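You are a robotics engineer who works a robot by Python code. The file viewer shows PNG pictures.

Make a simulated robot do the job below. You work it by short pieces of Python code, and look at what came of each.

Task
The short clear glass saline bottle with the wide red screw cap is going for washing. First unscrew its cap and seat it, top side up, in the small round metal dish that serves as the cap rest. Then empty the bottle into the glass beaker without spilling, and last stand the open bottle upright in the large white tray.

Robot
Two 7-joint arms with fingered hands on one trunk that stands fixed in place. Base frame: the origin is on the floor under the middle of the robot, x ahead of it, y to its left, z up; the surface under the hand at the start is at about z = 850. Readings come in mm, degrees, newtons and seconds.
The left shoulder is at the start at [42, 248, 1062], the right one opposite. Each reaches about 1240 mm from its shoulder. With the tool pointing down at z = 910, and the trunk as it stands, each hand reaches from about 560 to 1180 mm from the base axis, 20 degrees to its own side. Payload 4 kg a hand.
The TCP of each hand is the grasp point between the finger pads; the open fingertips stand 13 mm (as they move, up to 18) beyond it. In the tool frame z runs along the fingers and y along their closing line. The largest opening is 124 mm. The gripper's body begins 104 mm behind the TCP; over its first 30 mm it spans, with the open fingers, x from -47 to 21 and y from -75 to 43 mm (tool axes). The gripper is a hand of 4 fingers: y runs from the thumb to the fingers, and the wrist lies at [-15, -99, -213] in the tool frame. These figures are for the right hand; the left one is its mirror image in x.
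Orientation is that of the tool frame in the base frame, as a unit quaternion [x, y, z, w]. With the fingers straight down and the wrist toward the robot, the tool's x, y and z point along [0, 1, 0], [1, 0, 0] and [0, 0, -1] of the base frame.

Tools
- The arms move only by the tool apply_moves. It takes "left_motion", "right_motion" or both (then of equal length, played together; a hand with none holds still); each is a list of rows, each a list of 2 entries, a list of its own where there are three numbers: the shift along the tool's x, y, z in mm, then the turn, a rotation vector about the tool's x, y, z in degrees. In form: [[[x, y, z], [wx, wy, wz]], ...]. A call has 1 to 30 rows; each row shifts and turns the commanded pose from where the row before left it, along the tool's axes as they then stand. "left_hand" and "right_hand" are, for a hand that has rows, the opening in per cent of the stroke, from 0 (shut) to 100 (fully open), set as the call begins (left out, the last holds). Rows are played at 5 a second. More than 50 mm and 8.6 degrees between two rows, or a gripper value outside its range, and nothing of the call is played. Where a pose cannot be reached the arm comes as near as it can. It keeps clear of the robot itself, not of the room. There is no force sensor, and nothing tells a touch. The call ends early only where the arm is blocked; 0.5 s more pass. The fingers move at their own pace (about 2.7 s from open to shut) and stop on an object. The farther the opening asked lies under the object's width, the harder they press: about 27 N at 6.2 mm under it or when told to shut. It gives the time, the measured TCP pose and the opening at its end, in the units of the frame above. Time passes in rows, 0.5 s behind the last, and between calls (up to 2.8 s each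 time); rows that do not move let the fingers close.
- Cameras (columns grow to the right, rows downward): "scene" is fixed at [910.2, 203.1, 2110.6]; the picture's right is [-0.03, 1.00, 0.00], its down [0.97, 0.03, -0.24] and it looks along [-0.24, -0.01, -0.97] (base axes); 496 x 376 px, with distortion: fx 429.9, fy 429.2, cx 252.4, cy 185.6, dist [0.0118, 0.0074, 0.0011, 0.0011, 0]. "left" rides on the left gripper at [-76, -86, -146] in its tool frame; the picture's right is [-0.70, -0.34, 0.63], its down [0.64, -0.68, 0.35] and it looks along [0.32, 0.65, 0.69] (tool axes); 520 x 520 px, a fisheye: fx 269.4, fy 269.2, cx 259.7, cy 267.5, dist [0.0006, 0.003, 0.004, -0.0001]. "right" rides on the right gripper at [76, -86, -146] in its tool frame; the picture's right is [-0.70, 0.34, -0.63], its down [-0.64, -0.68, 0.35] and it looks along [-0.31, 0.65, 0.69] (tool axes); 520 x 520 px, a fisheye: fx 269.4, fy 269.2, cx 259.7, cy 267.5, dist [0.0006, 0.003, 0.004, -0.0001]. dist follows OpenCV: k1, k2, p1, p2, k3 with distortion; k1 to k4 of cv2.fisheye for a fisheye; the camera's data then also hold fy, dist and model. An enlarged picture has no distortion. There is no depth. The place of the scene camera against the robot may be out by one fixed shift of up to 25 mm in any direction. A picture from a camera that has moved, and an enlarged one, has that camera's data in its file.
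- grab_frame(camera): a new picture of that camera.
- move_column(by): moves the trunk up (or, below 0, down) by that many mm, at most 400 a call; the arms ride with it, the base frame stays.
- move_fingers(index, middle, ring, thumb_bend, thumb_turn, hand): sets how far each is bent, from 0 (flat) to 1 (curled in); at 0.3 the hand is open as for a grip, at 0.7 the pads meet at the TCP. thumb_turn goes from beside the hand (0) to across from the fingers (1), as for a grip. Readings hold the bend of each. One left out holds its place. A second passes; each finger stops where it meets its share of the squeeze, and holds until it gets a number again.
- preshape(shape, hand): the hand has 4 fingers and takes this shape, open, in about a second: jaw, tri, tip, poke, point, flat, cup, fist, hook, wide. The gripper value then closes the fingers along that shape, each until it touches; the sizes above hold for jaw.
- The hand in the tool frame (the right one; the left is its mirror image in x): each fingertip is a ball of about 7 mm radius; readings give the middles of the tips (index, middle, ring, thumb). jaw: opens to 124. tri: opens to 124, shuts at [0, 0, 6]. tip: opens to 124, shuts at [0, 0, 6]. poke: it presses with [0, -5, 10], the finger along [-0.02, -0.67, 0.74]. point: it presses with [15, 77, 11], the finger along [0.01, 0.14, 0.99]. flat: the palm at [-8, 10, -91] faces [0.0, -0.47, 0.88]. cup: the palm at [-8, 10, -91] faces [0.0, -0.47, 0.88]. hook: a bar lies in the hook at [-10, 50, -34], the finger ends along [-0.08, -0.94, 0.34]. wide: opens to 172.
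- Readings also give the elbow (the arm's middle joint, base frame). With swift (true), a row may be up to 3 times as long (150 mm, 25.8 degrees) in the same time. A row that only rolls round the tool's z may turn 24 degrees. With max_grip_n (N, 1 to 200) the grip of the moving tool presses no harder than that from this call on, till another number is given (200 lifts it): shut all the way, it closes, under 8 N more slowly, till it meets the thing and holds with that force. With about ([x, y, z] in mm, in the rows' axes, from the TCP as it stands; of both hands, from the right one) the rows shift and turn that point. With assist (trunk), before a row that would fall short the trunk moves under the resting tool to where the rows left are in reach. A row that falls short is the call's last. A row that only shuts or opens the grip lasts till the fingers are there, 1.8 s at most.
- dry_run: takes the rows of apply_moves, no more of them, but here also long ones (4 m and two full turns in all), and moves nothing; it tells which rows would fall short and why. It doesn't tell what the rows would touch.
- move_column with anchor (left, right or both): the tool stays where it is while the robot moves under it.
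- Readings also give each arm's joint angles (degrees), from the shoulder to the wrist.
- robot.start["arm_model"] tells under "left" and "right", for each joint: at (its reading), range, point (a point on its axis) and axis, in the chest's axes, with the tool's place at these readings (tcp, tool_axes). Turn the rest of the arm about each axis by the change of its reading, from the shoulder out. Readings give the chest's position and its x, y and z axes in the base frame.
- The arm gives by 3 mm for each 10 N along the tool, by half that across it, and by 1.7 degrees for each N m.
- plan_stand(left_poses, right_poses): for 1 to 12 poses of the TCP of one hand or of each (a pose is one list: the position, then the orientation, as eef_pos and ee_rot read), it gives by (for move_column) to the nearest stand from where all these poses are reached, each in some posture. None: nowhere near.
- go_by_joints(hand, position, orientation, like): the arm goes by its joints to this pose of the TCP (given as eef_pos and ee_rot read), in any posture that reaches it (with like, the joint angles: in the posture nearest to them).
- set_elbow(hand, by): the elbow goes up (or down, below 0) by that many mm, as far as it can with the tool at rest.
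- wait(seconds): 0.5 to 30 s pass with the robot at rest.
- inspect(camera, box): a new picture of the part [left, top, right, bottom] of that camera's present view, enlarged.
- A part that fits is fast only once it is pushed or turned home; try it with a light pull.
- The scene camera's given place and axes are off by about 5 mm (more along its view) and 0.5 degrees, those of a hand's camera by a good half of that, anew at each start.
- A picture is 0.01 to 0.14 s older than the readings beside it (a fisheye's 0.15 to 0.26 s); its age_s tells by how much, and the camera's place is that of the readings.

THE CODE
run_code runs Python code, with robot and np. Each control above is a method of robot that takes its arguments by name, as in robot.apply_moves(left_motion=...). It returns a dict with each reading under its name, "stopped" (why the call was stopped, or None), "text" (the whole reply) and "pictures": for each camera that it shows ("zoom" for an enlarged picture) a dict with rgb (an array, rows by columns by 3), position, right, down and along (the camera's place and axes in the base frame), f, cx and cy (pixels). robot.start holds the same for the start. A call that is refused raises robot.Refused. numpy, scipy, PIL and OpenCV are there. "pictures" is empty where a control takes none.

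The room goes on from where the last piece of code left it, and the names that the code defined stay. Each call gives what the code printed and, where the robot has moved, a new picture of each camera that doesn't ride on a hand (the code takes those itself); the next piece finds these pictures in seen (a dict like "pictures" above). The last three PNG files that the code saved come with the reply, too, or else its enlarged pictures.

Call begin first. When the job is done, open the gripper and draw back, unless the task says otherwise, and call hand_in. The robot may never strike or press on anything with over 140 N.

Request:
begin()

```text
The code runs in /workdir/runs/start0.
t: 0.0
left_eef_pos: [658.8, 616.3, 1222.5]
left_ee_rot: [0.707, 0.707, -0.001, -0.001]
left_gripper_width: 123.9
left_shape: jaw
left_bend: [0.3, 0.3, 0.3, 0.3, 0.98]
left_fingertips: [[-7.9, 68.7, 4.7], [8.4, 69.0, 4.2], [25.5, 70.3, -0.4], [0.4, -69.7, 1.4]]
left_joint angles: [85.7, 61.5, -20.3, 93.3, 67.9, -112.6, 13.4]
left_elbow: [302.2, 697.3, 1037.7]
right_eef_pos: [723.4, -40.4, 1292.6]
right_ee_rot: [0.707, 0.707, -0.001, 0.0]
right_gripper_width: 123.7
right_shape: jaw
right_bend: [0.3, 0.3, 0.3, 0.3, 0.98]
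right_fingertips: [[7.3, 69.4, 4.8], [-9.3, 68.6, 4.9], [-26.1, 69.4, 0.6], [0.5, -68.9, 0.9]]
right_joint angles: [122.6, 26.5, -69.8, 90.8, -102.1, 104.0, -119.2]
right_elbow: [474.6, -448.4, 1267.3]
trunk travel left (down, up): [-225.0, 253.0]
chest position: [7.5, 2.3, 1065.2]
chest axes: [[0.9874, -0.0005, -0.1583], [0.0, 1.0, -0.0029], [0.1583, 0.0029, 0.9874]]
at 0 s; pictures: scene
```

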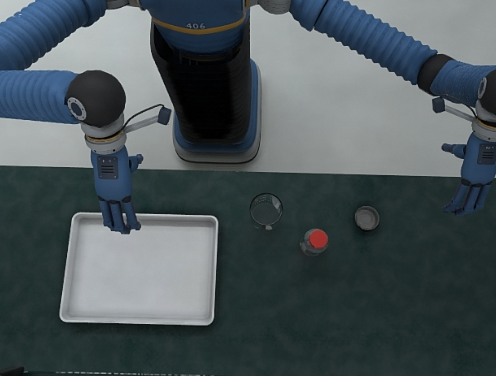

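```python
import numpy as np, json
from PIL import Image
print(robot.start.keys())
print(robot.start['arm_model'])
print({k:v for k,v in robot.start['pictures']['scene'].items() if k!='rgb'})
z=robot.inspect(camera='scene', box=[235,175,395,275])
print(z['text'])
print({k:v for k,v in z['pictures']['zoom'].items() if k!='rgb'}, z['pictures']['zoom']['rgb'].shape)
Image.fromarray(z['pictures']['zoom']['rgb']).save('a.png')
for c in ['left','right']:
    p=robot.grab_frame(camera=c)
    print(p['text'])
    Image.fromarray(p['pictures'][c]['rgb']).save(c+'.png')
```

```text
dict_keys(['stopped', 'text', 't', 'left_eef_pos', 'left_ee_rot', 'left_gripper_width', 'left_shape', 'left_bend', 'left_fingertips', 'left_joint angles', 'left_elbow', 'right_eef_pos', 'right_ee_rot', 'right_gripper_width', 'right_shape', 'right_bend', 'right_fingertips', 'right_joint angles', 'right_elbow', 'trunk travel left (down, up)', 'chest position', 'chest axes', 'pictures', 'arm_model'])
{'left': {'at': [85.65, 61.48, -20.27, 93.28, 67.86, -112.59, 13.39], 'range': [[-66.0, 170.0], [-23.0, 147.0], [-147.0, 147.0], [2.0, 144.0], [-164.0, 164.0], [-115.0, 115.0], [-172.0, 172.0]], 'point': [[33.9, 159.7, 1.8], [33.9, 245.0, 2.0], [108.1, 382.1, -2.8], [294.8, 695.9, 19.3], [365.5, 694.2, 160.4], [477.1, 623.1, 458.8], [516.9, 623.3, 420.9]], 'axis': [[0.0005, -1.0, -0.0029], [0.0705, -0.0028, 0.9975], [-0.4758, -0.879, 0.0311], [0.798, -0.4463, -0.4049], [-0.342, 0.2178, -0.9141], [-0.1589, -0.9722, -0.1722], [-0.7237, -0.0039, 0.6901]], 'slides': [False, False, False, False, False, False, False], 'tcp': [609.6, 609.1, 264.5], 'tool_axes': [[-0.0009, 1.0, 0.0048], [0.9867, 0.0001, 0.1627], [0.1627, 0.0048, -0.9867]]}, 'right': {'at': [122.64, 26.47, -69.77, 90.84, -102.06, 103.97, -119.18], 'range':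 [[-66.0, 170.0], [-23.0, 147.0], [-147.0, 147.0], [2.0, 144.0], [-164.0, 164.0], [-115.0, 115.0], [-172.0, 172.0]], 'point': [[34.1, -165.8, 0.9], [34.1, -251.1, 0.6], [151.3, -320.8, 76.4], [430.8, -452.8, 272.1], [481.6, -338.9, 368.9], [531.0, -63.1, 536.3], [570.8, -62.8, 498.3]], 'axis': [[0.0005, -1.0, -0.0029], [0.5438, 0.0026, -0.8392], [0.7515, -0.4467, 0.4855], [-0.6395, -0.3119, 0.7027], [0.1514, 0.845, 0.5129], [-0.6035, 0.4899, -0.6291], [0.7232, 0.004, -0.6906]], 'slides': [False, False, False, False, False, False, False], 'tcp': [663.3, -47.0, 342.0], 'tool_axes': [[-0.0009, 1.0, 0.0047], [0.9868, 0.0002, 0.1619], [0.1619, 0.0048, -0.9868]]}}
{'position': array([ 910.2,  203.1, 2110.6]), 'right': array([-0.0267,  0.9996,  0.    ]), 'down': array([ 0.9714,  0.0259, -0.2359]), 'along': array([-0.2358, -0.0063, -0.9718]), 'f': 429.9, 'cx': 252.4, 'cy': 185.6, 'fy': 429.2, 'dist': array([0.0118, 0.0074, 0.0011, 0.0011, 0.    ]), 'model': 'radial', 'age_s': 0.107}
3.11 times; it has an f, cx and cy of its own
{'position': array([ 910.2,  203.1, 2110.6]), 'right': array([-0.0267,  0.9996,  0.    ]), 'down': array([ 0.9714,  0.0259, -0.2359]), 'along': array([-0.2358, -0.0063, -0.9718]), 'f': 1335.5, 'cx': 53.9, 'cy': 65.2, 'age_s': 0.107} (375, 496, 3)
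taken
taken
at 0 s; pictures: a.png, left.png, right.png
```

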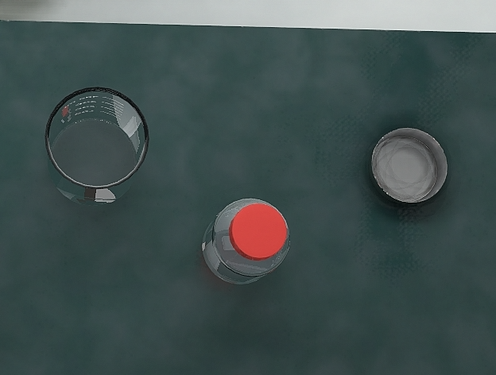

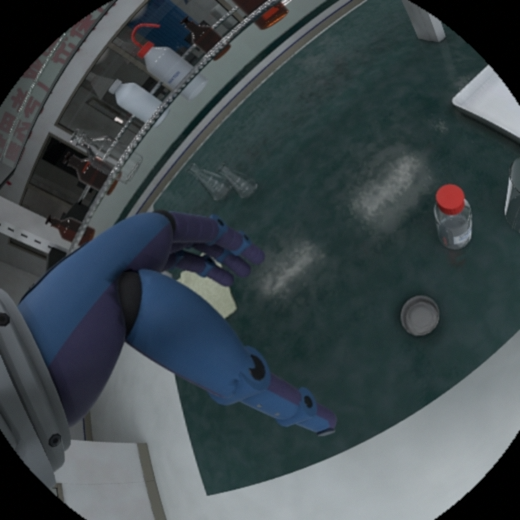

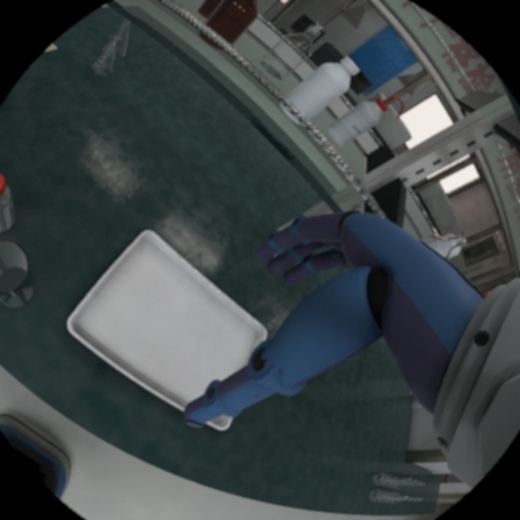

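```python
import cv2
from scipy.spatial.transform import Rotation as Rot
from PIL import ImageDraw
np.set_printoptions(precision=1, suppress=True)
def ray(p,u,v):
    fx=p['f']; fy=p.get('fy',fx)
    K=np.array([[fx,0,p['cx']],[0,fy,p['cy']],[0,0,1.]])
    pt=np.array([[[u,v]]],float)
    m=p.get('model')
    if m is None: x,y=(u-p['cx'])/fx,(v-p['cy'])/fy
    elif m=='radial': x,y=cv2.undistortPoints(pt,K,np.array(p['dist'],float))[0,0]
    else:
        xd,yd=(u-p['cx'])/fx,(v-p['cy'])/fy
        td=np.hypot(xd,yd); th=td; k=p['dist']
        for _ in range(20): th=td/(1+k[0]*th**2+k[1]*th**4+k[2]*th**6+k[3]*th**8)
        d=np.sin(th)*(xd*np.array(p['right'])+yd*np.array(p['down']))/max(td,1e-9)+np.cos(th)*np.array(p['along'])
        return np.array(p['position'],float),d/np.linalg.norm(d)
    d=x*np.array(p['right'])+y*np.array(p['down'])+np.array(p['along'])
    return np.array(p['position'],float),d/np.linalg.norm(d)
def proj(p,X):
    X=np.atleast_2d(np.array(X,float))-np.array(p['position'])
    x,y,z=X@np.array(p['right']),X@np.array(p['down']),X@np.array(p['along'])
    fx=p['f']; fy=p.get('fy',fx); m=p.get('model')
    if m is None: a,b=x/z,y/z
    elif m=='radial':
        a,b=x/z,y/z; k=p['dist']; r2=a*a+b*b; s=1+k[0]*r2+k[1]*r2**2+k[4]*r2**3
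        a,b=a*s+2*k[2]*a*b+k[3]*(r2+2*a*a), b*s+k[2]*(r2+2*b*b)+2*k[3]*a*b
    else:
        r=np.hypot(x,y); th=np.arctan2(r,z); k=p['dist']
        td=th*(1+k[0]*th**2+k[1]*th**4+k[2]*th**6+k[3]*th**8)
        a,b=td*x/np.maximum(r,1e-9),td*y/np.maximum(r,1e-9)
    return np.stack([a*fx+p['cx'],b*fy+p['cy']],1)
def onz(p,u,v,z):
    o,d=ray(p,u,v); return o+d*(z-o[2])/d[2]
def tri(rays):
    A=np.zeros((3,3));b=np.zeros(3)
    for o,d in rays:
        M=np.eye(3)-np.outer(d,d);A+=M;b+=M@o
    X=np.linalg.solve(A,b)
    return X,[float(np.linalg.norm(np.cross(X-o,d))) for o,d in rays]
def save(p,name,scale=1):
    im=Image.fromarray(p['rgb'] if isinstance(p,dict) else p)
    if scale!=1: im=im.resize((int(im.width*scale),int(im.height*scale)),Image.LANCZOS)
    im.save(name)
def zoom(cam,box,name=None,scale=1):
    p=robot.inspect(camera=cam,box=[int(b) for b in box])['pictures']['zoom']
    if name: save(p,name,scale)
    return p
def grab(cam,name=None,scale=1):
    p=robot.grab_frame(camera=cam)['pictures'][cam]
    if name: save(p,name,scale)
    return p
Z0=z['pictures']['zoom']
L0=grab('left'); R0=grab('right'); S0=robot.start['pictures']['scene']
print({k:v for k,v in L0.items() if k!='rgb'})
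Z1=zoom('left',[400,170,510,280],'a.png',1.5)
Z2=zoom('scene',[275,205,355,265],'b.png',1.5)
Z3=zoom('scene',[235,185,305,240],'c.png',1.5)
print('cap',tri([ray(Z0,259,230),ray(L0,450,196)]))
print('dish',tri([ray(Z0,410,164),ray(L0,420,315)]))
print('tray corner',tri([ray(S0,214,324),ray(L0,453,101),ray(R0,148,230)]))
for u,v in [(74,212),(218,215),(214,325),(59,321)]: print(onz(S0,u,v,875))
```

```text
{'position': array([ 572.4,  540. , 1368.5]), 'right': array([-0.3, -0.7, -0.6]), 'down': array([-0.7,  0.6, -0.3]), 'along': array([ 0.6,  0.3, -0.7]), 'f': 269.4, 'cx': 259.7, 'cy': 267.5, 'fy': 269.2, 'dist': array([ 0.,  0.,  0., -0.]), 'model': 'fisheye', 'age_s': 0.2}
cap (array([771.7, 369.6, 981.4]), [4.438041613398935, 4.4380416133988625])
dish (array([692.1, 530.3, 862.8]), [4.166027577477183, 4.166027577476771])
tray corner (array([996. ,  91.4, 887.6]), [11.888599386115766, 9.150378245783434, 3.3191637525719684])
[ 703.2 -322.   875. ]
[701.2  97.4 875. ]
[1006.1  100.4  875. ]
[1006.  -324.3  875. ]
at 0 s; pictures: a.png, b.png, c.png
```

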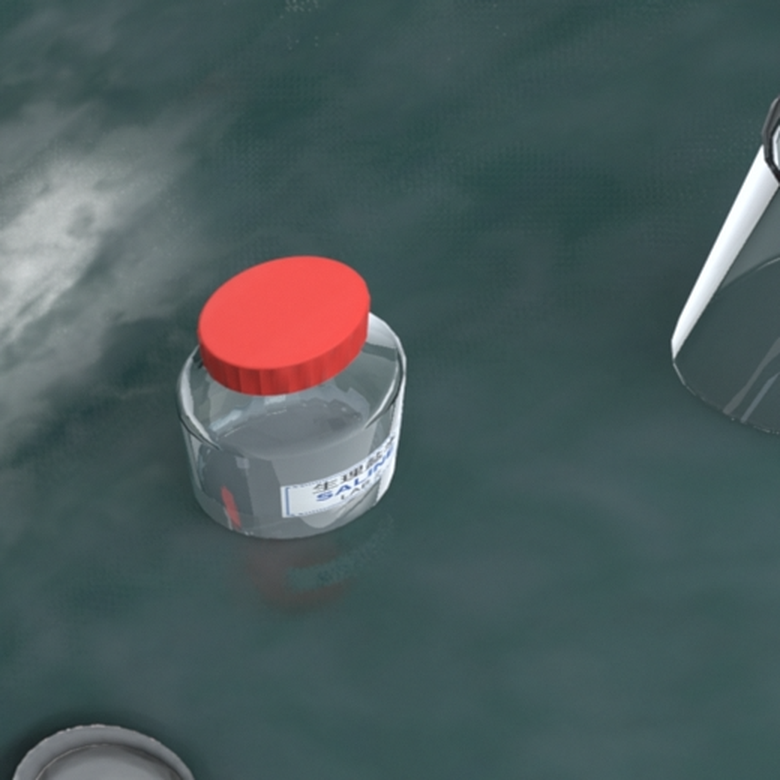

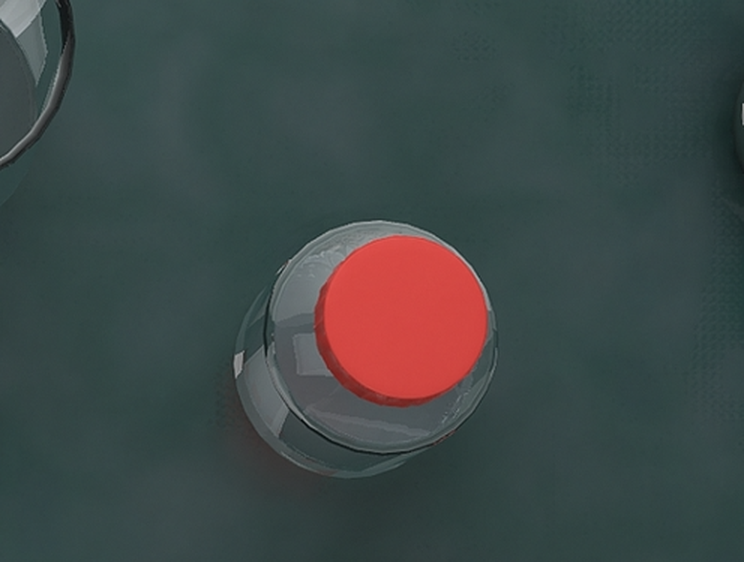

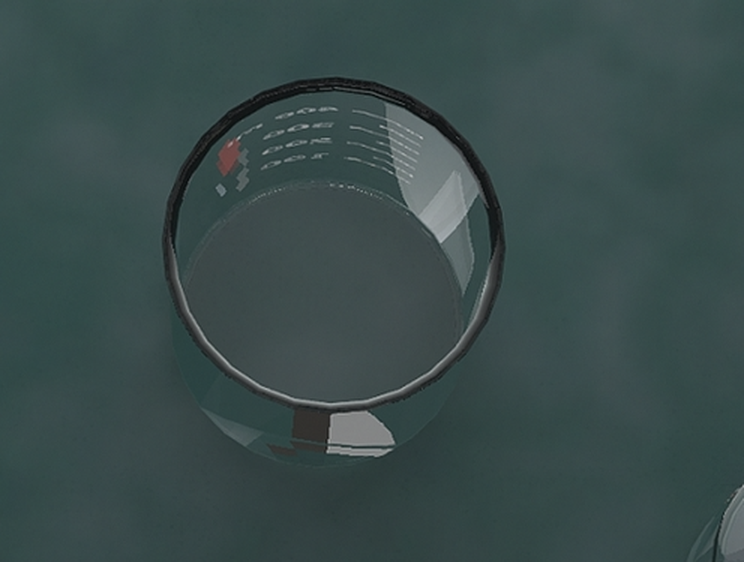

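```python
from scipy.optimize import least_squares
ST={'r':robot.start}
def upd(r):
    if 'left_eef_pos' in r: ST['r']=r
    return r
def pose(h):
    r=ST['r']; return np.array(r[h+'_eef_pos'],float),Rot.from_quat(r[h+'_ee_rot']).as_matrix()
def show(h=None):
    r=ST['r']
    for hh in ([h] if h else ['left','right']):
        p,R=pose(hh)
        print(hh,'t',r['t'],'p',p,'x',np.round(R[:,0],3).tolist(),'y',np.round(R[:,1],3).tolist(),'z',np.round(R[:,2],3).tolist(),'w',r[hh+'_gripper_width'],'q',r[hh+'_joint angles'],'elb',r[hh+'_elbow'])
    if r.get('stopped'): print('STOPPED',r['stopped'])
def Rdown(yaw):  # tool y heading = yaw
    a=np.radians(yaw); y=np.array([np.cos(a),np.sin(a),0]); z=np.array([0,0,-1.]); return np.stack([np.cross(y,z),y,z],1)
def Rside(psi,pitch=0): # right hand, x up, z heading psi, pitched down
    a=np.radians(psi); b=np.radians(pitch)
    z=np.array([np.cos(a)*np.cos(b),np.sin(a)*np.cos(b),-np.sin(b)]); y=np.array([np.sin(a),-np.cos(a),0]); return np.stack([np.cross(y,z),y,z],1)
def rows_from(poses,p0,R0):
    rows=[]
    for p,R in poses:
        rows.append([(R0.T@(p-p0)).tolist(),Rot.from_matrix(R0.T@R).as_rotvec(degrees=True).tolist()]); p0,R0=p,R
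    return rows
def interp(p0,R0,p1,R1,step=30,astep=6,n=None,smooth=True):
    w=Rot.from_matrix(R0.T@R1).as_rotvec()
    k=1.5 if smooth else 1
    if n is None: n=int(max(1,np.ceil(k*np.linalg.norm(p1-p0)/step),np.ceil(k*np.degrees(np.linalg.norm(w))/astep)))
    out=[]
    for i in range(1,n+1):
        s=i/n
        if smooth: s=s*s*(3-2*s)
        out.append((p0+(p1-p0)*s,R0@Rot.from_rotvec(w*s).as_matrix()))
    return out
def play(h,rows,grip=None,**kw):
    for i in range(0,len(rows),30):
        a={h+'_motion':rows[i:i+30]}
        if grip is not None and i==0: a[h+'_hand']=grip
        r=upd(robot.apply_moves(**a,**kw))
        if r.get('stopped'): print('STOPPED:',r['stopped']); break
    return r
def goto(h,p,R=None,step=40,astep=8,grip=None,dry=False,**kw):
    p0,R0=pose(h); p=np.array(p,float); R=R0 if R is None else R
    rows=rows_from(interp(p0,R0,p,R,step,astep),p0,R0)
    if dry:
        rows=rows_from(interp(p0,R0,p,R,n=min(30,len(rows)),smooth=False),p0,R0)
        r=robot.dry_run(**{h+'_motion':rows}); print(r['text']); return r
    return play(h,rows,grip,**kw)
AM=robot.start['arm_model']
def chest():
    r=ST['r']; return np.array(r['chest position']),np.array(r['chest axes']).T
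def fk(h,q,ch=None):
    m=AM[h]; cp,cR=ch or chest()
    R=np.eye(3); t=np.zeros(3); pts=[]
    for i in range(7):
        a=np.array(m['axis'][i]); a=a/np.linalg.norm(a); P=np.array(m['point'][i])
        pts.append(cp+cR@(R@P+t))
        Ri=Rot.from_rotvec(a*np.radians(q[i]-m['at'][i])).as_matrix()
        t=t+R@(P-Ri@P); R=R@Ri
    p=R@np.array(m['tcp'])+t; Rt=R@np.array(m['tool_axes']).T
    return cp+cR@p,cR@Rt,np.array(pts)
def ik(h,p,R,q0,wq=0.02,ch=None):
    rg=np.array(AM[h]['range']); q0=np.clip(np.array(q0,float),rg[:,0]+1.01,rg[:,1]-1.01)
    def f(q):
        pp,RR,_=fk(h,q,ch)
        return np.r_[pp-p,3*Rot.from_matrix(R.T@RR).as_rotvec(degrees=True),wq*(q-q0)]
    s=least_squares(f,q0,bounds=(rg[:,0]+1,rg[:,1]-1),max_nfev=60)
    return s.x,np.linalg.norm(s.fun[:6])
for h in ['left','right']:
    p,R,pts=fk(h,ST['r'][h+'_joint angles']); print(p,pose(h)[0],pts)
rng=np.random.default_rng(0)
def allik(h,p,R,n=30):
    rg=np.array(AM[h]['range']); out=[]
    for i in range(n):
        q,e=ik(h,np.array(p,float),R,rng.uniform(rg[:,0],rg[:,1]),wq=0.001)
        if e<1: out.append(q)
    return sorted(out,key=lambda q:(q[5]>0,fk(h,q)[2][3][2]))
for q in allik('right',[772,370,910],Rside(130)): print(q,fk('right',q)[2][3],fk('right',q)[2][5])
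goto('right',[772,370,1050],Rside(130),dry=True)
```

```text
[ 651.   611.7 1228.5] [ 658.8  616.3 1222.5] [[  41.3  162.  1061.1]
 [  41.3  247.3 1061.1]
 [ 113.8  384.4 1044.3]
 [ 301.5  698.2 1035.8]
 [ 393.6  696.8 1164. ]
 [ 550.9  626.4 1441.2]
 [ 584.2  626.4 1397.5]]
[ 717.2  -44.8 1297.5] [ 723.4  -40.4 1292.6] [[  41.3 -163.5 1061.2]
 [  41.3 -248.8 1061.1]
 [ 169.  -318.4 1117.5]
 [ 476.  -450.2 1266.6]
 [ 541.7 -336.1 1353.8]
 [ 617.5  -60.  1510.4]
 [ 650.8  -59.9 1466.6]]
[ 55.2 -22.  -13.9  61.   77.5 -70.6  22.4] [412.6 -45.8 756.8] [833.2 143.  895.1]
[ 57.4 -16.1 -24.4  61.   88.1 -63.9  23.3] [434.8 -90.1 758.4] [833.2 143.  895.1]
[ 61.7  -9.2 -38.   61.  102.7 -55.2  22.3] [ 465.1 -143.6  776.5] [833.2 143.  895.1]
[ 69.4  -2.  -56.3  61.  125.1 -44.8  16.3] [ 503.2 -200.3  824.5] [833.2 143.  895.1]
[  93.     2.8 -101.2   61.  -161.5  -36.3  -22. ] [ 559.  -238.1 1001.3] [833.2 143.  895. ]
[  96.9    1.7 -108.5   61.  -149.3  -38.1  -28.5] [ 561.4 -230.  1031.9] [833.2 143.  895. ]
[  96.9    1.7 -108.6   61.  -149.2  -38.1  -28.6] [ 561.4 -229.9 1032.2] [833.2 143.  895. ]
[  96.9    1.7 -108.6   61.  -149.1  -38.2  -28.6] [ 561.4 -229.8 1032.4] [833.2 143.  895. ]
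[  55.7  -20.2  -17.    61.   -99.4   68.7 -157.2] [418.7 -58.8 756. ] [833.1 143.  895. ]
[  62.9   -7.7  -41.2   61.   -73.6   53.3 -158.3] [ 472.  -155.1  783. ] [833.1 142.9 895. ]
[  65.1   -5.4  -46.6   61.   -67.2   50.  -159.8] [ 483.7 -173.1  796.2] [833.1 142.9 895. ]
[  66.    -4.6  -48.7   61.   -64.6   48.9 -160.5] [ 488.1 -179.5  801.7] [833.1 142.9 895. ]
[  66.5   -4.2  -49.9   61.   -63.1   48.2 -160.9] [ 490.5 -183.1  805.1] [833.1 143.  895. ]
[ 101.3   -0.1 -117.2   61.    44.1   41.3  145. ] [ 561.4 -215.2 1067.3] [833.1 142.9 895. ]
[ 101.5   -0.2 -117.6   61.    44.7   41.4  144.7] [ 561.4 -214.4 1068.8] [833.1 142.9 895. ]
every row is in reach
right fingertips at the last pose, as now bent (base frame): [[821.0, 418.0, 1061.0], [821.0, 418.0, 1044.0], [825.0, 415.0, 1027.0], [718.0, 327.0, 1052.0]]
at 0 s; pictures: scene
```

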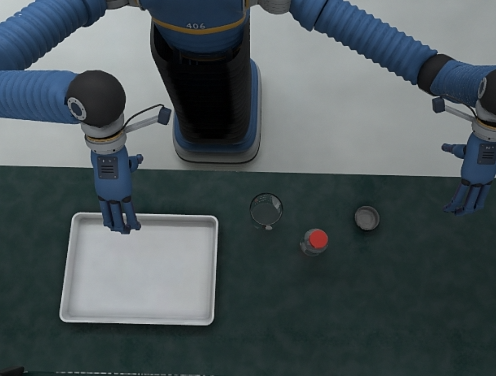

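```python
q=np.array(ST['r']['left_joint angles'])
q0,e=ik('left',np.array([772,370,975.]),Rdown(0),q); print(q0,e)
for sg in [1,-1]:
    q=q0
    for yaw in range(0,200,20):
        q,e=ik('left',np.array([772,370,975.]),Rdown(sg*yaw),q); print(sg*yaw,q,round(e,1),fk('left',q)[2][3],fk('left',q)[2][5])
goto('left',[740,420,1120],Rdown(0),dry=True)
```

```text
[ 67.4  47.7 -30.4 106.3  51.9 -98.4  32.7] 0.005547741841732518
0 [ 67.4  47.7 -30.4 106.3  51.9 -98.4  32.7] 0.0 [368.2 619.2 898.3] [ 672.9  385.1 1188.2]
20 [  68.9   45.5  -32.7  107.2   41.7 -107.7   49.4] 0.0 [384.7 604.2 898.9] [ 673.7  350.3 1188.2]
40 [  77.3   47.9  -45.7  106.    41.4 -114.    70.9] 0.0 [392.8 615.7 949.9] [ 686.4  317.9 1188.2]
60 [  98.8   51.7  -75.7  102.8   55.5 -114.    98.8] 0.0 [ 391.4  633.4 1070.5] [ 709.4  291.8 1188.2]
80 [ 115.7   48.5  -99.1   98.2   70.7 -114.   121.7] 0.0 [ 398.2  613.1 1163.7] [ 740.   275.1 1188.2]
100 [ 124.9   43.3 -113.8   92.6   86.  -114.   140.6] 0.0 [ 407.9  579.8 1224.7] [ 774.4  269.8 1188.2]
120 [ 129.4   38.6 -123.2   86.6  100.8 -114.   157.1] 0.0 [ 417.5  548.1 1260.3] [ 808.5  276.7 1188.2]
140 [ 134.    33.3 -134.7   81.   117.8 -110.9  171. ] 0.0 [ 422.8  511.4 1298.7] [ 838.2  294.8 1188.2]
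160 [ 135.7   27.8 -146.    72.6  134.7 -110.1  171. ] 31.2 [ 434.9  471.4 1319.2] [ 876.7  333.  1187.6]
180 [ 132.5   28.1 -146.    65.3  142.5 -114.   171. ] 76.5 [ 447.4  474.4 1296.1] [ 905.   377.4 1182.5]
0 [ 67.4  47.7 -30.4 106.3  51.9 -98.4  32.7] 0.0 [368.2 619.2 898.3] [ 672.9  385.1 1188.2]
-20 [ 66.2  48.  -27.6 103.5  63.  -93.3  13.7] 0.0 [362.4 622.2 893.9] [ 684.   418.  1188.2]
-40 [ 66.1  46.8 -25.5  99.1  74.1 -93.1  -6.1] 0.0 [368.  615.8 890.6] [ 705.7  445.2 1188.2]
-60 [ 67.3  44.7 -24.7  93.7  84.  -97.5 -25.2] 0.0 [383.1 602.1 891. ] [ 735.4  463.4 1188.2]
-80 [  69.6   42.   -25.2   87.7   91.8 -105.2  -42.7] 0.0 [403.7 584.  896.8] [ 769.6  470.2 1188.2]
-100 [  72.9   39.9  -28.    82.    98.1 -114.   -58.8] 0.0 [424.  567.9 911.2] [ 804.   465.  1188.2]
-120 [  84.3   45.   -49.6   77.1  112.6 -114.   -77.9] 0.0 [422.5 595.  987.2] [ 834.5  448.3 1188.2]
-140 [ 101.1   46.7  -78.8   73.7  125.2 -114.  -100.9] 0.0 [ 423.2  601.3 1083.6] [ 857.5  422.2 1188.2]
-160 [ 117.6   43.1 -107.7   72.4  133.2 -114.  -126.7] 0.0 [ 426.8  577.1 1180.7] [ 870.2  389.8 1188.2]
-180 [ 127.1   37.5 -125.4   73.3  133.6 -114.  -150.9] 0.0 [ 430.6  540.  1246.8] [ 871.1  355.  1188.2]
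every row is in reach
left fingertips at the last pose, as now bent (base frame): [[807.0, 411.0, 1116.0], [807.0, 428.0, 1116.0], [808.0, 445.0, 1121.0], [669.0, 419.0, 1120.0]]
at 0 s; pictures: scene
```

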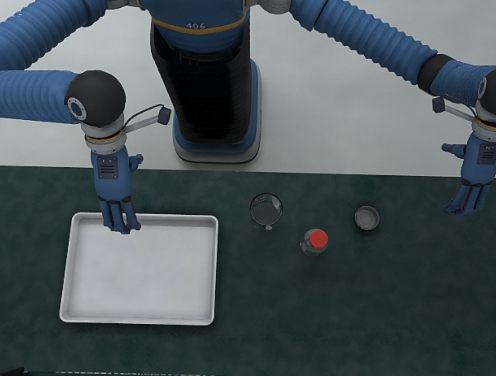

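```python
r=upd(robot.move_column(by=150)); print(r['text'])
goto('left',[740,420,1120],Rdown(0)); show()
LA=grab('left','a.png',1.5)
```

```text
t: 2.4
left_eef_pos: [660.8, 615.5, 1369.7]
left_ee_rot: [0.708, 0.706, -0.003, -0.001]
left_gripper_width: 123.9
left_shape: jaw
left_bend: [0.3, 0.3, 0.3, 0.3, 0.98]
left_fingertips: [[-7.9, 68.7, 4.7], [8.4, 69.0, 4.2], [25.5, 70.3, -0.4], [0.4, -69.7, 1.4]]
left_joint angles: [77.2, 57.0, -17.3, 90.5, 62.6, -114.0, 10.7]
left_elbow: [310.1, 679.0, 1179.4]
right_eef_pos: [725.7, -38.6, 1441.8]
right_ee_rot: [0.706, 0.708, -0.004, 0.0]
right_gripper_width: 123.7
right_shape: jaw
right_bend: [0.3, 0.3, 0.3, 0.3, 0.98]
right_fingertips: [[7.3, 69.4, 4.8], [-9.3, 68.6, 4.9], [-26.1, 69.4, 0.6], [0.5, -68.9, 0.9]]
right_joint angles: [116.8, 26.2, -74.0, 87.7, -101.1, 100.2, -121.0]
right_elbow: [444.9, -443.8, 1430.9]
trunk travel left (down, up): [-375.0, 103.0]
chest position: [-17.7, 4.0, 1215.7]
chest axes: [[0.9995, -0.0002, -0.0324], [0.0001, 1.0, -0.003], [0.0324, 0.003, 0.9995]]
left t 6.1 p [ 736.6  419.6 1124.3] x [0.0, 1.0, -0.004] y [1.0, 0.0, 0.004] z [0.004, -0.004, -1.0] w 123.9 q [61.2, 56.0, -34.1, 107.0, 58.0, -92.3, 32.9] elb [295.9, 668.0, 1089.3]
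right t 6.1 p [ 723.4  -39.5 1443.1] x [-0.0, 1.0, -0.004] y [1.0, -0.0, -0.004] z [-0.004, -0.004, -1.0] w 123.7 q [117.0, 26.1, -73.9, 87.8, -101.0, 100.4, -120.9] elb [447.1, -446.2, 1433.9]
at 6 s; pictures: scene, a.png
```

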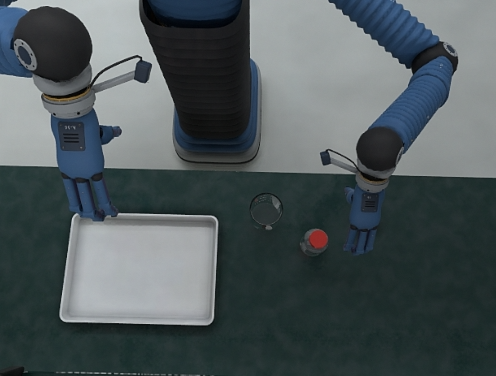

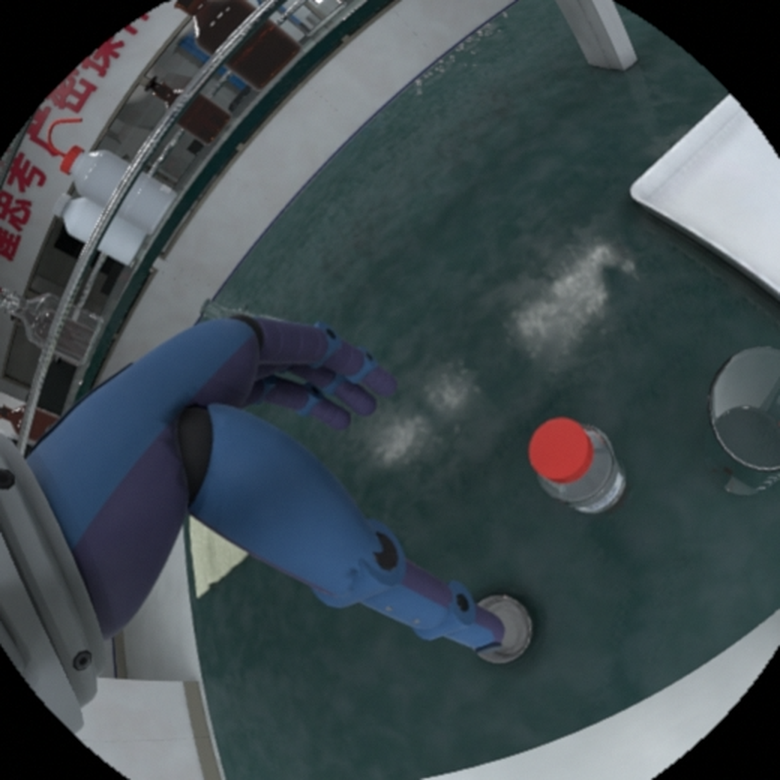

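```python
def look(cam,X,half,name=None,scale=1):
    p=grab(cam); u,v=proj(p,X)[0]
    W=520 if cam!='scene' else 496; H=520 if cam!='scene' else 376
    box=[max(0,u-half),max(0,v-half),min(W,u+half),min(H,v+half)]
    return zoom(cam,box,name,scale)
r=upd(robot.wait(seconds=0.5)); show('left')
V={}
V['b1']=look('left',[772,370,930],55)
goto('left',[700,480,1040],Rdown(0)); upd(robot.wait(seconds=0.5)); show('left')
V['w2']=grab('left','a.png',1.5)
V['b2']=look('left',[772,370,930],65,'b.png',1.5)
V['k2']=look('left',[695,235,910],65,'c.png',1.5)
```

```text
left t 6.6 p [ 736.6  419.8 1124. ] x [0.0, 1.0, -0.004] y [1.0, 0.0, 0.004] z [0.004, -0.004, -1.0] w 123.9 q [61.2, 56.0, -34.1, 107.0, 58.0, -92.3, 32.9] elb [295.9, 668.0, 1089.3]
left t 8.5 p [ 701.9  482.3 1040.5] x [0.0, 1.0, 0.006] y [1.0, 0.0, 0.0] z [0.0, 0.006, -1.0] w 123.9 q [49.2, 65.7, -32.0, 110.4, 59.7, -80.9, 31.6] elb [209.1, 714.9, 1082.3]
at 9 s; pictures: scene, a.png, b.png, c.png
```

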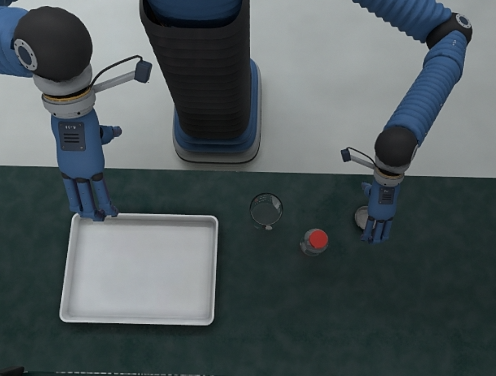

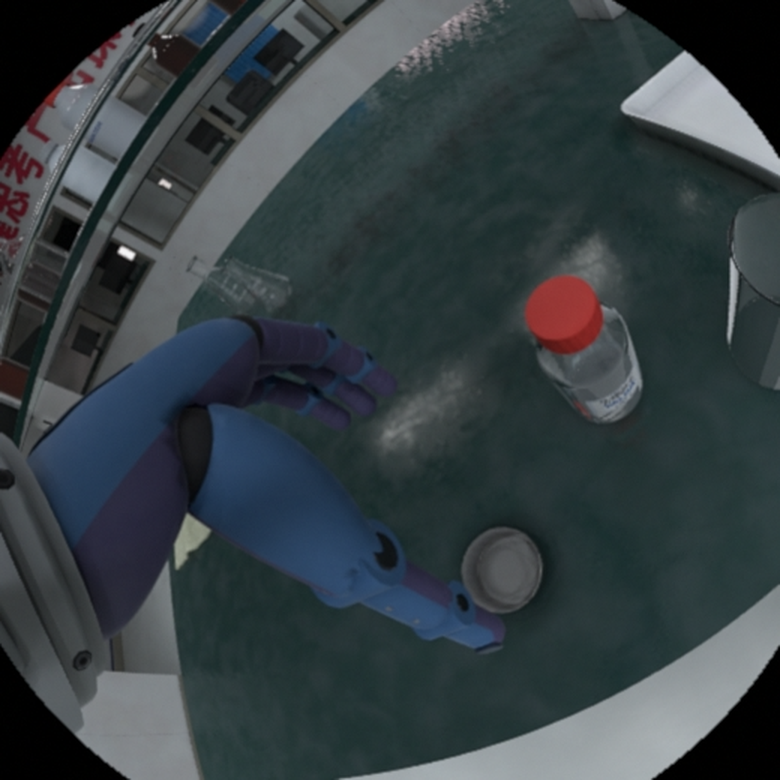

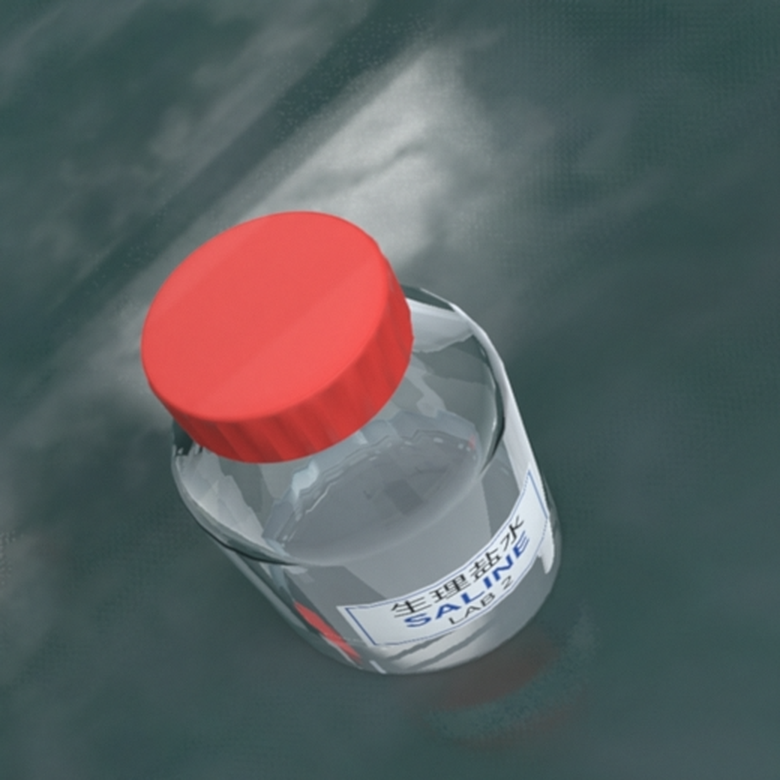

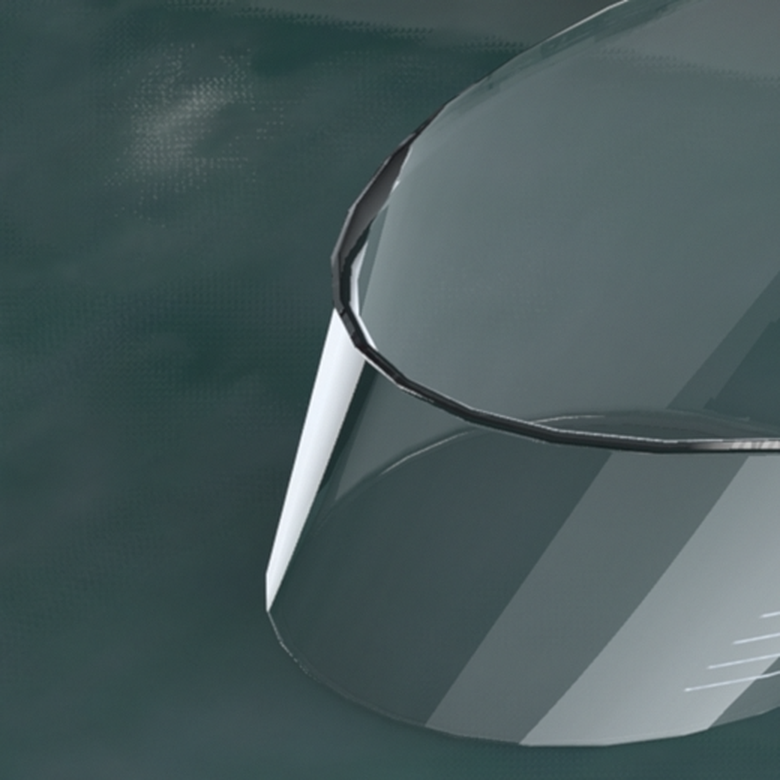

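```python
V['d2']=look('left',[692,530,862],45)
goto('left',[770,500,1045],Rdown(-90)); upd(robot.wait(seconds=0.5)); show('left')
V['w3']=grab('left')
V['b3']=look('left',[772,370,930],60,'a.png',1.5)
V['k3']=look('left',[695,235,910],60,'b.png',1.5)
V['d3']=look('left',[692,530,862],45,'c.png',1.5)
```

```text
left t 12.9 p [ 769.8  499.4 1045.2] x [1.0, 0.004, -0.002] y [0.004, -1.0, -0.002] z [-0.002, 0.002, -1.0] w 123.9 q [63.1, 50.4, -34.5, 74.9, 99.2, -104.0, -67.5] elb [335.6, 635.7, 1078.8]
at 13 s; pictures: scene, a.png, b.png, c.png
```

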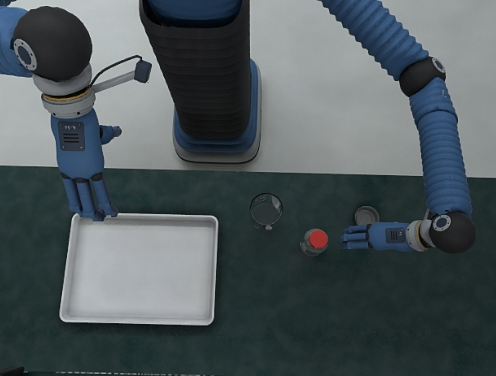

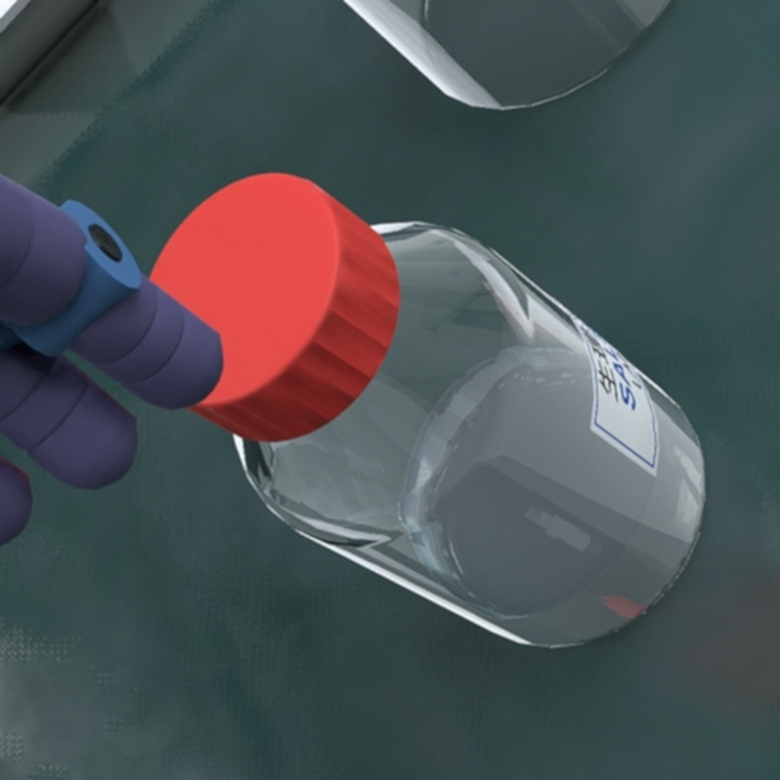

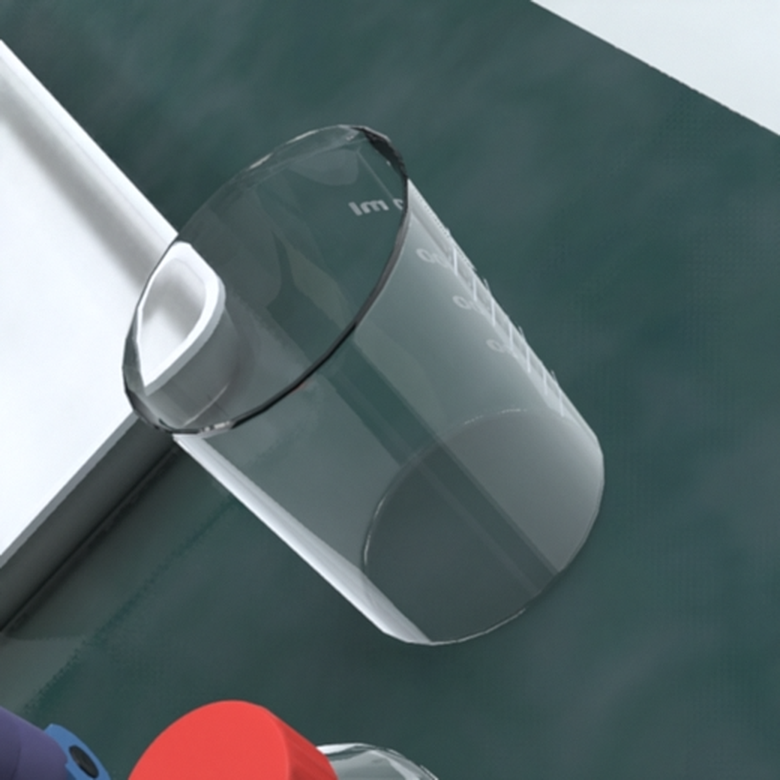

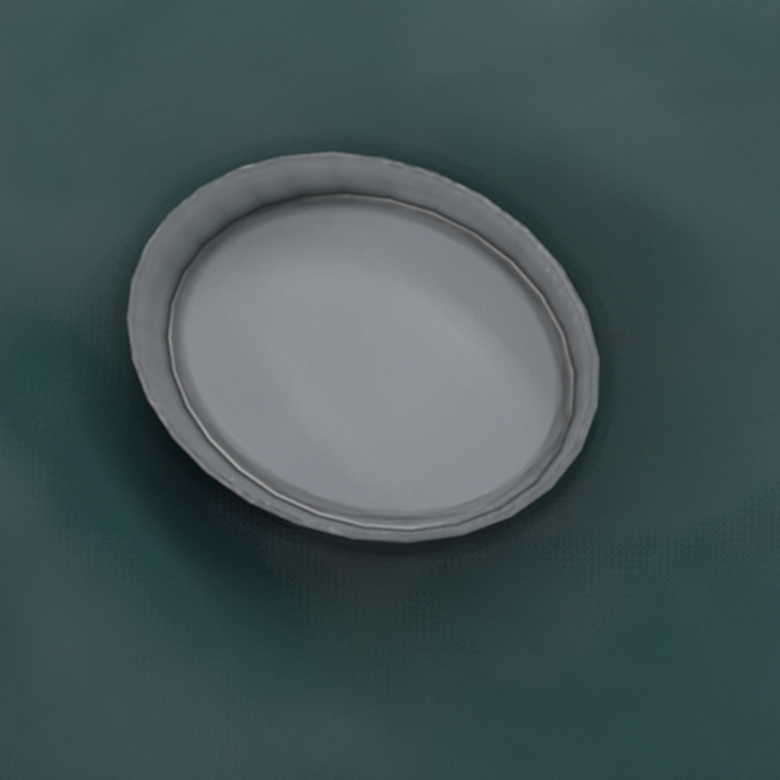

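```python
from scipy.spatial import ConvexHull
def redcontour(p):
    a=p['rgb'].astype(int); m=((a[...,0]>a[...,1]*1.7)&(a[...,0]>70)).astype(np.uint8)
    m=cv2.morphologyEx(m,cv2.MORPH_OPEN,np.ones((3,3),np.uint8))
    cs,_=cv2.findContours(m,cv2.RETR_EXTERNAL,cv2.CHAIN_APPROX_NONE)
    c=max(cs,key=cv2.contourArea)[:,0,:].astype(float); return c
def circ(c,r,n=72,ax=None):
    t=np.linspace(0,2*np.pi,n,endpoint=False)
    if ax is None: e1,e2=np.array([1.,0,0]),np.array([0,1.,0])
    else:
        e1=np.cross(ax,[0.3,0.9,0.1]); e1/=np.linalg.norm(e1); e2=np.cross(ax,e1)
    return np.array(c)+r*(np.outer(np.cos(t),e1)+np.outer(np.sin(t),e2))
def hulld(P,pts):
    h=ConvexHull(P); return (pts@h.equations[:,:2].T+h.equations[:,2]).max(1)
def fitcap(views,x0,verbose=True):
    cs=[redcontour(p)[::4] for p in views]
    def f(x):
        P=np.r_[circ(x[:3],x[3]),circ([x[0],x[1],x[2]-x[4]],x[3])]
        return np.concatenate([hulld(proj(p,P),c)*np.linalg.norm(x[:3]-p['position'])/p['f'] for p,c in zip(views,cs)])
    s=least_squares(f,x0,loss='cauchy',f_scale=0.7)
    if verbose: print(s.x,'med res',np.round(np.median(np.abs(s.fun)),2))
    return s.x
x0=np.array([772,370,980,24,17.])
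fitcap([Z1,V['b1'],V['b2'],V['b3']],x0)
fitcap([V['b2'],V['b3']],x0)
fitcap([V['b1'],V['b2']],x0)
for k in ['b1','b2','b3']: fitcap([V[k]],x0)
goto('left',[830,720,990],Rdown(-120)); upd(robot.wait(seconds=0.5)); show('left')
V['w4']=grab('left','a.png',1.5)
V['d4']=look('left',[692,530,862],40,'b.png',1.5)
save(V['d2'],'c.png',1.5)
```

```text
[768.9 368.1 980.9  23.6  19.5] med res 0.73
[770.3 368.9 981.9  23.8  19. ] med res 0.42
[767.8 369.2 985.2  23.4  18.1] med res 0.47
[ 650.1  344.3 1269.9    0.     0. ] med res 0.0
[ 616.2  405.6 1188.1   -0.    -0. ] med res 0.0
[ 693.6  584.9 1193.1   -0.     0. ] med res 0.0
left t 16.2 p [823.6 685.4 999. ] x [0.907, -0.422, 0.002] y [-0.422, -0.907, -0.002] z [0.002, 0.002, -1.0] w 123.9 q [94.8, 38.8, -107.9, 16.7, 132.3, -114.1, -132.6] elb [444.3, 546.4, 1230.3]
at 16 s; pictures: scene, a.png, b.png, c.png
```

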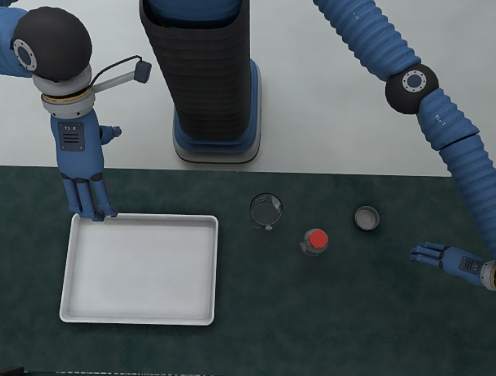

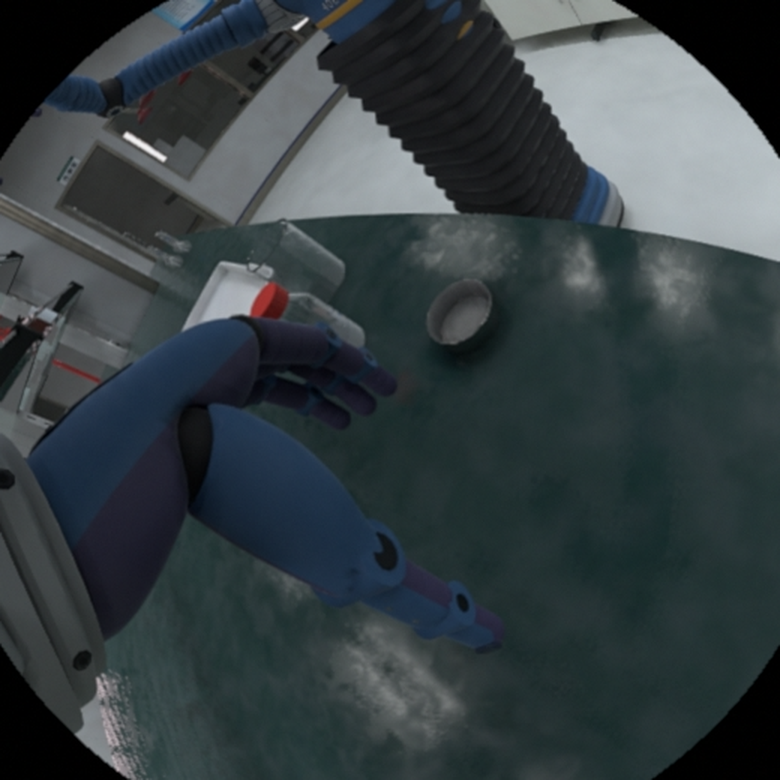

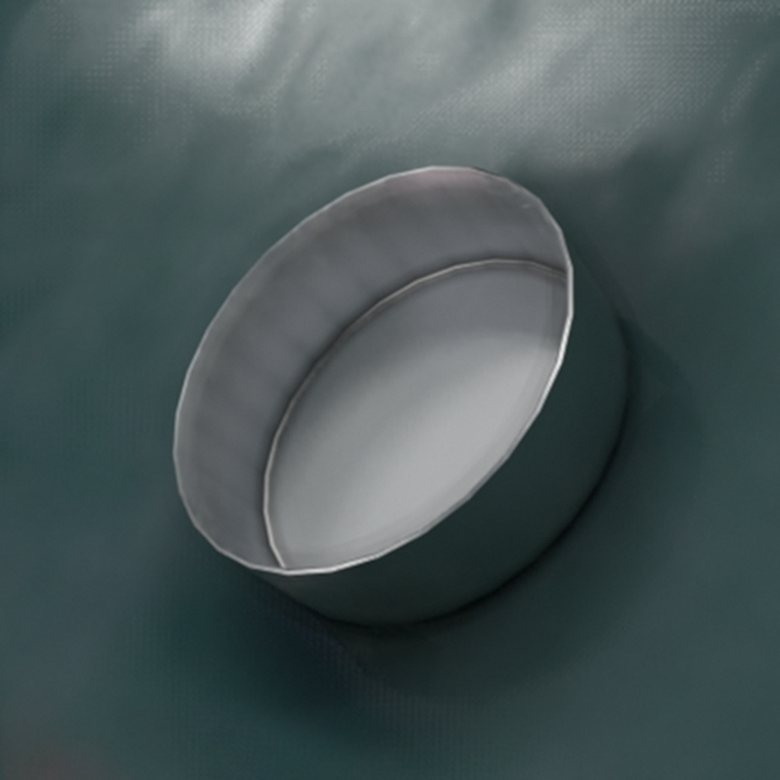

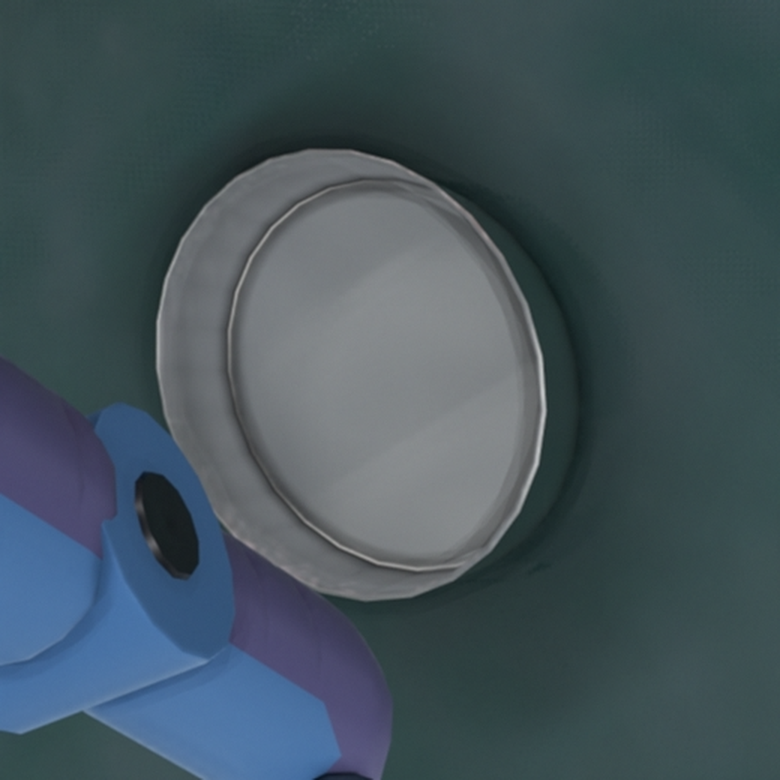

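```python
def px(pts,s=1.5): return (np.array(pts,float)+0.5)/s-0.5
def circres(p,pts,c,r):
    out=[]
    P=proj(p,circ(c,r,360))
    return hulld(P,pts)*np.linalg.norm(np.array(c)-p['position'])/p['f']
def fitcirc(obs,x0):
    s=least_squares(lambda x:np.concatenate([circres(p,pts,x[:3],x[3]) for p,pts in obs]),x0)
    print(s.x,'rms',np.round(np.sqrt(np.mean(s.fun**2)),2)); return s.x
drim=[(V['d4'],px([(440,166),(515,183),(560,232),(573,290),(560,365),(490,478),(385,556),(290,574),(220,550),(174,460),(190,365),(260,260),(350,193)])),
(V['d2'],px([(330,149),(430,180),(505,260),(546,400),(525,505),(460,577),(370,601),(157,350),(180,240),(240,175)])),
(V['d3'],px([(335,152),(450,180),(555,260),(599,375),(570,468),(480,530),(410,542),(300,525),(190,455),(128,320),(160,225),(240,167)]))]
dfl=[(V['d4'],px([(560,270),(500,261),(420,279),(345,332),(290,405),(266,490),(280,560)])),
(V['d2'],px([(370,181),(295,205),(245,275),(229,360),(255,455),(330,540),(420,569)])),
(V['d3'],px([(340,194),(450,222),(540,295),(575,385),(550,462),(470,519),(400,527),(300,506),(210,440),(169,340),(200,250),(270,205)]))]
DR=fitcirc(drim,[692,530,870,35]); DF=fitcirc(dfl,[692,530,852,33])
krim=[(V['k3'],px([(345,127),(395,150),(407,200),(380,290),(320,365),(240,420),(180,432),(135,405),(125,360),(160,260),(240,172)])),
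(V['k2'],px([(620,3),(450,103),(375,185),(338,270),(355,340),(420,395),(520,430),(680,446),(770,446)]))]
KR=fitcirc(krim,[695,235,965,45])
ks=[(Z3,px([(335,82),(450,125),(501,245),(455,355),(335,407),(215,360),(168,250),(215,127)]))]
KR2=fitcirc(krim+ks,[695,235,965,45])
kb=[(V['k3'],px([(520,410),(580,425),(603,470),(590,535),(530,603),(440,643),(385,630),(362,575),(385,490),(450,428)])),
(V['k2'],px([(268,610),(320,685),(425,728),(560,745),(710,728),(340,495),(470,432)]))]
KB=fitcirc(kb,[695,235,850,42])
def overlay(p,circles,name,scale=1.5):
    im=Image.fromarray(p['rgb']).resize((int(p['rgb'].shape[1]*scale),int(p['rgb'].shape[0]*scale)),Image.LANCZOS); d=ImageDraw.Draw(im)
    for C in circles:
        for u,v in (proj(p,C)+0.5)*scale: d.ellipse([u-1,v-1,u+1,v+1],fill=(255,255,0))
    im.save(name)
B=np.array([770.3,368.9])
cs=[circ([*B,z],r) for z,r in [(981.9,23.8),(963,23.8),(935,35),(852,35)]]
overlay(V['b2'],cs,'a.png');overlay(V['b3'],cs,'b.png')
```

```text
[688.4 531.6 872.1  36.4] rms 0.68
[688.3 531.6 848.7  33.1] rms 0.78
[689.6 225.2 967.2  46.5] rms 1.08
[690.6 230.7 970.7  43.9] rms 3.35
[689.6 226.5 847.2  43.2] rms 1.06
at 16 s; pictures: a.png, b.png
```

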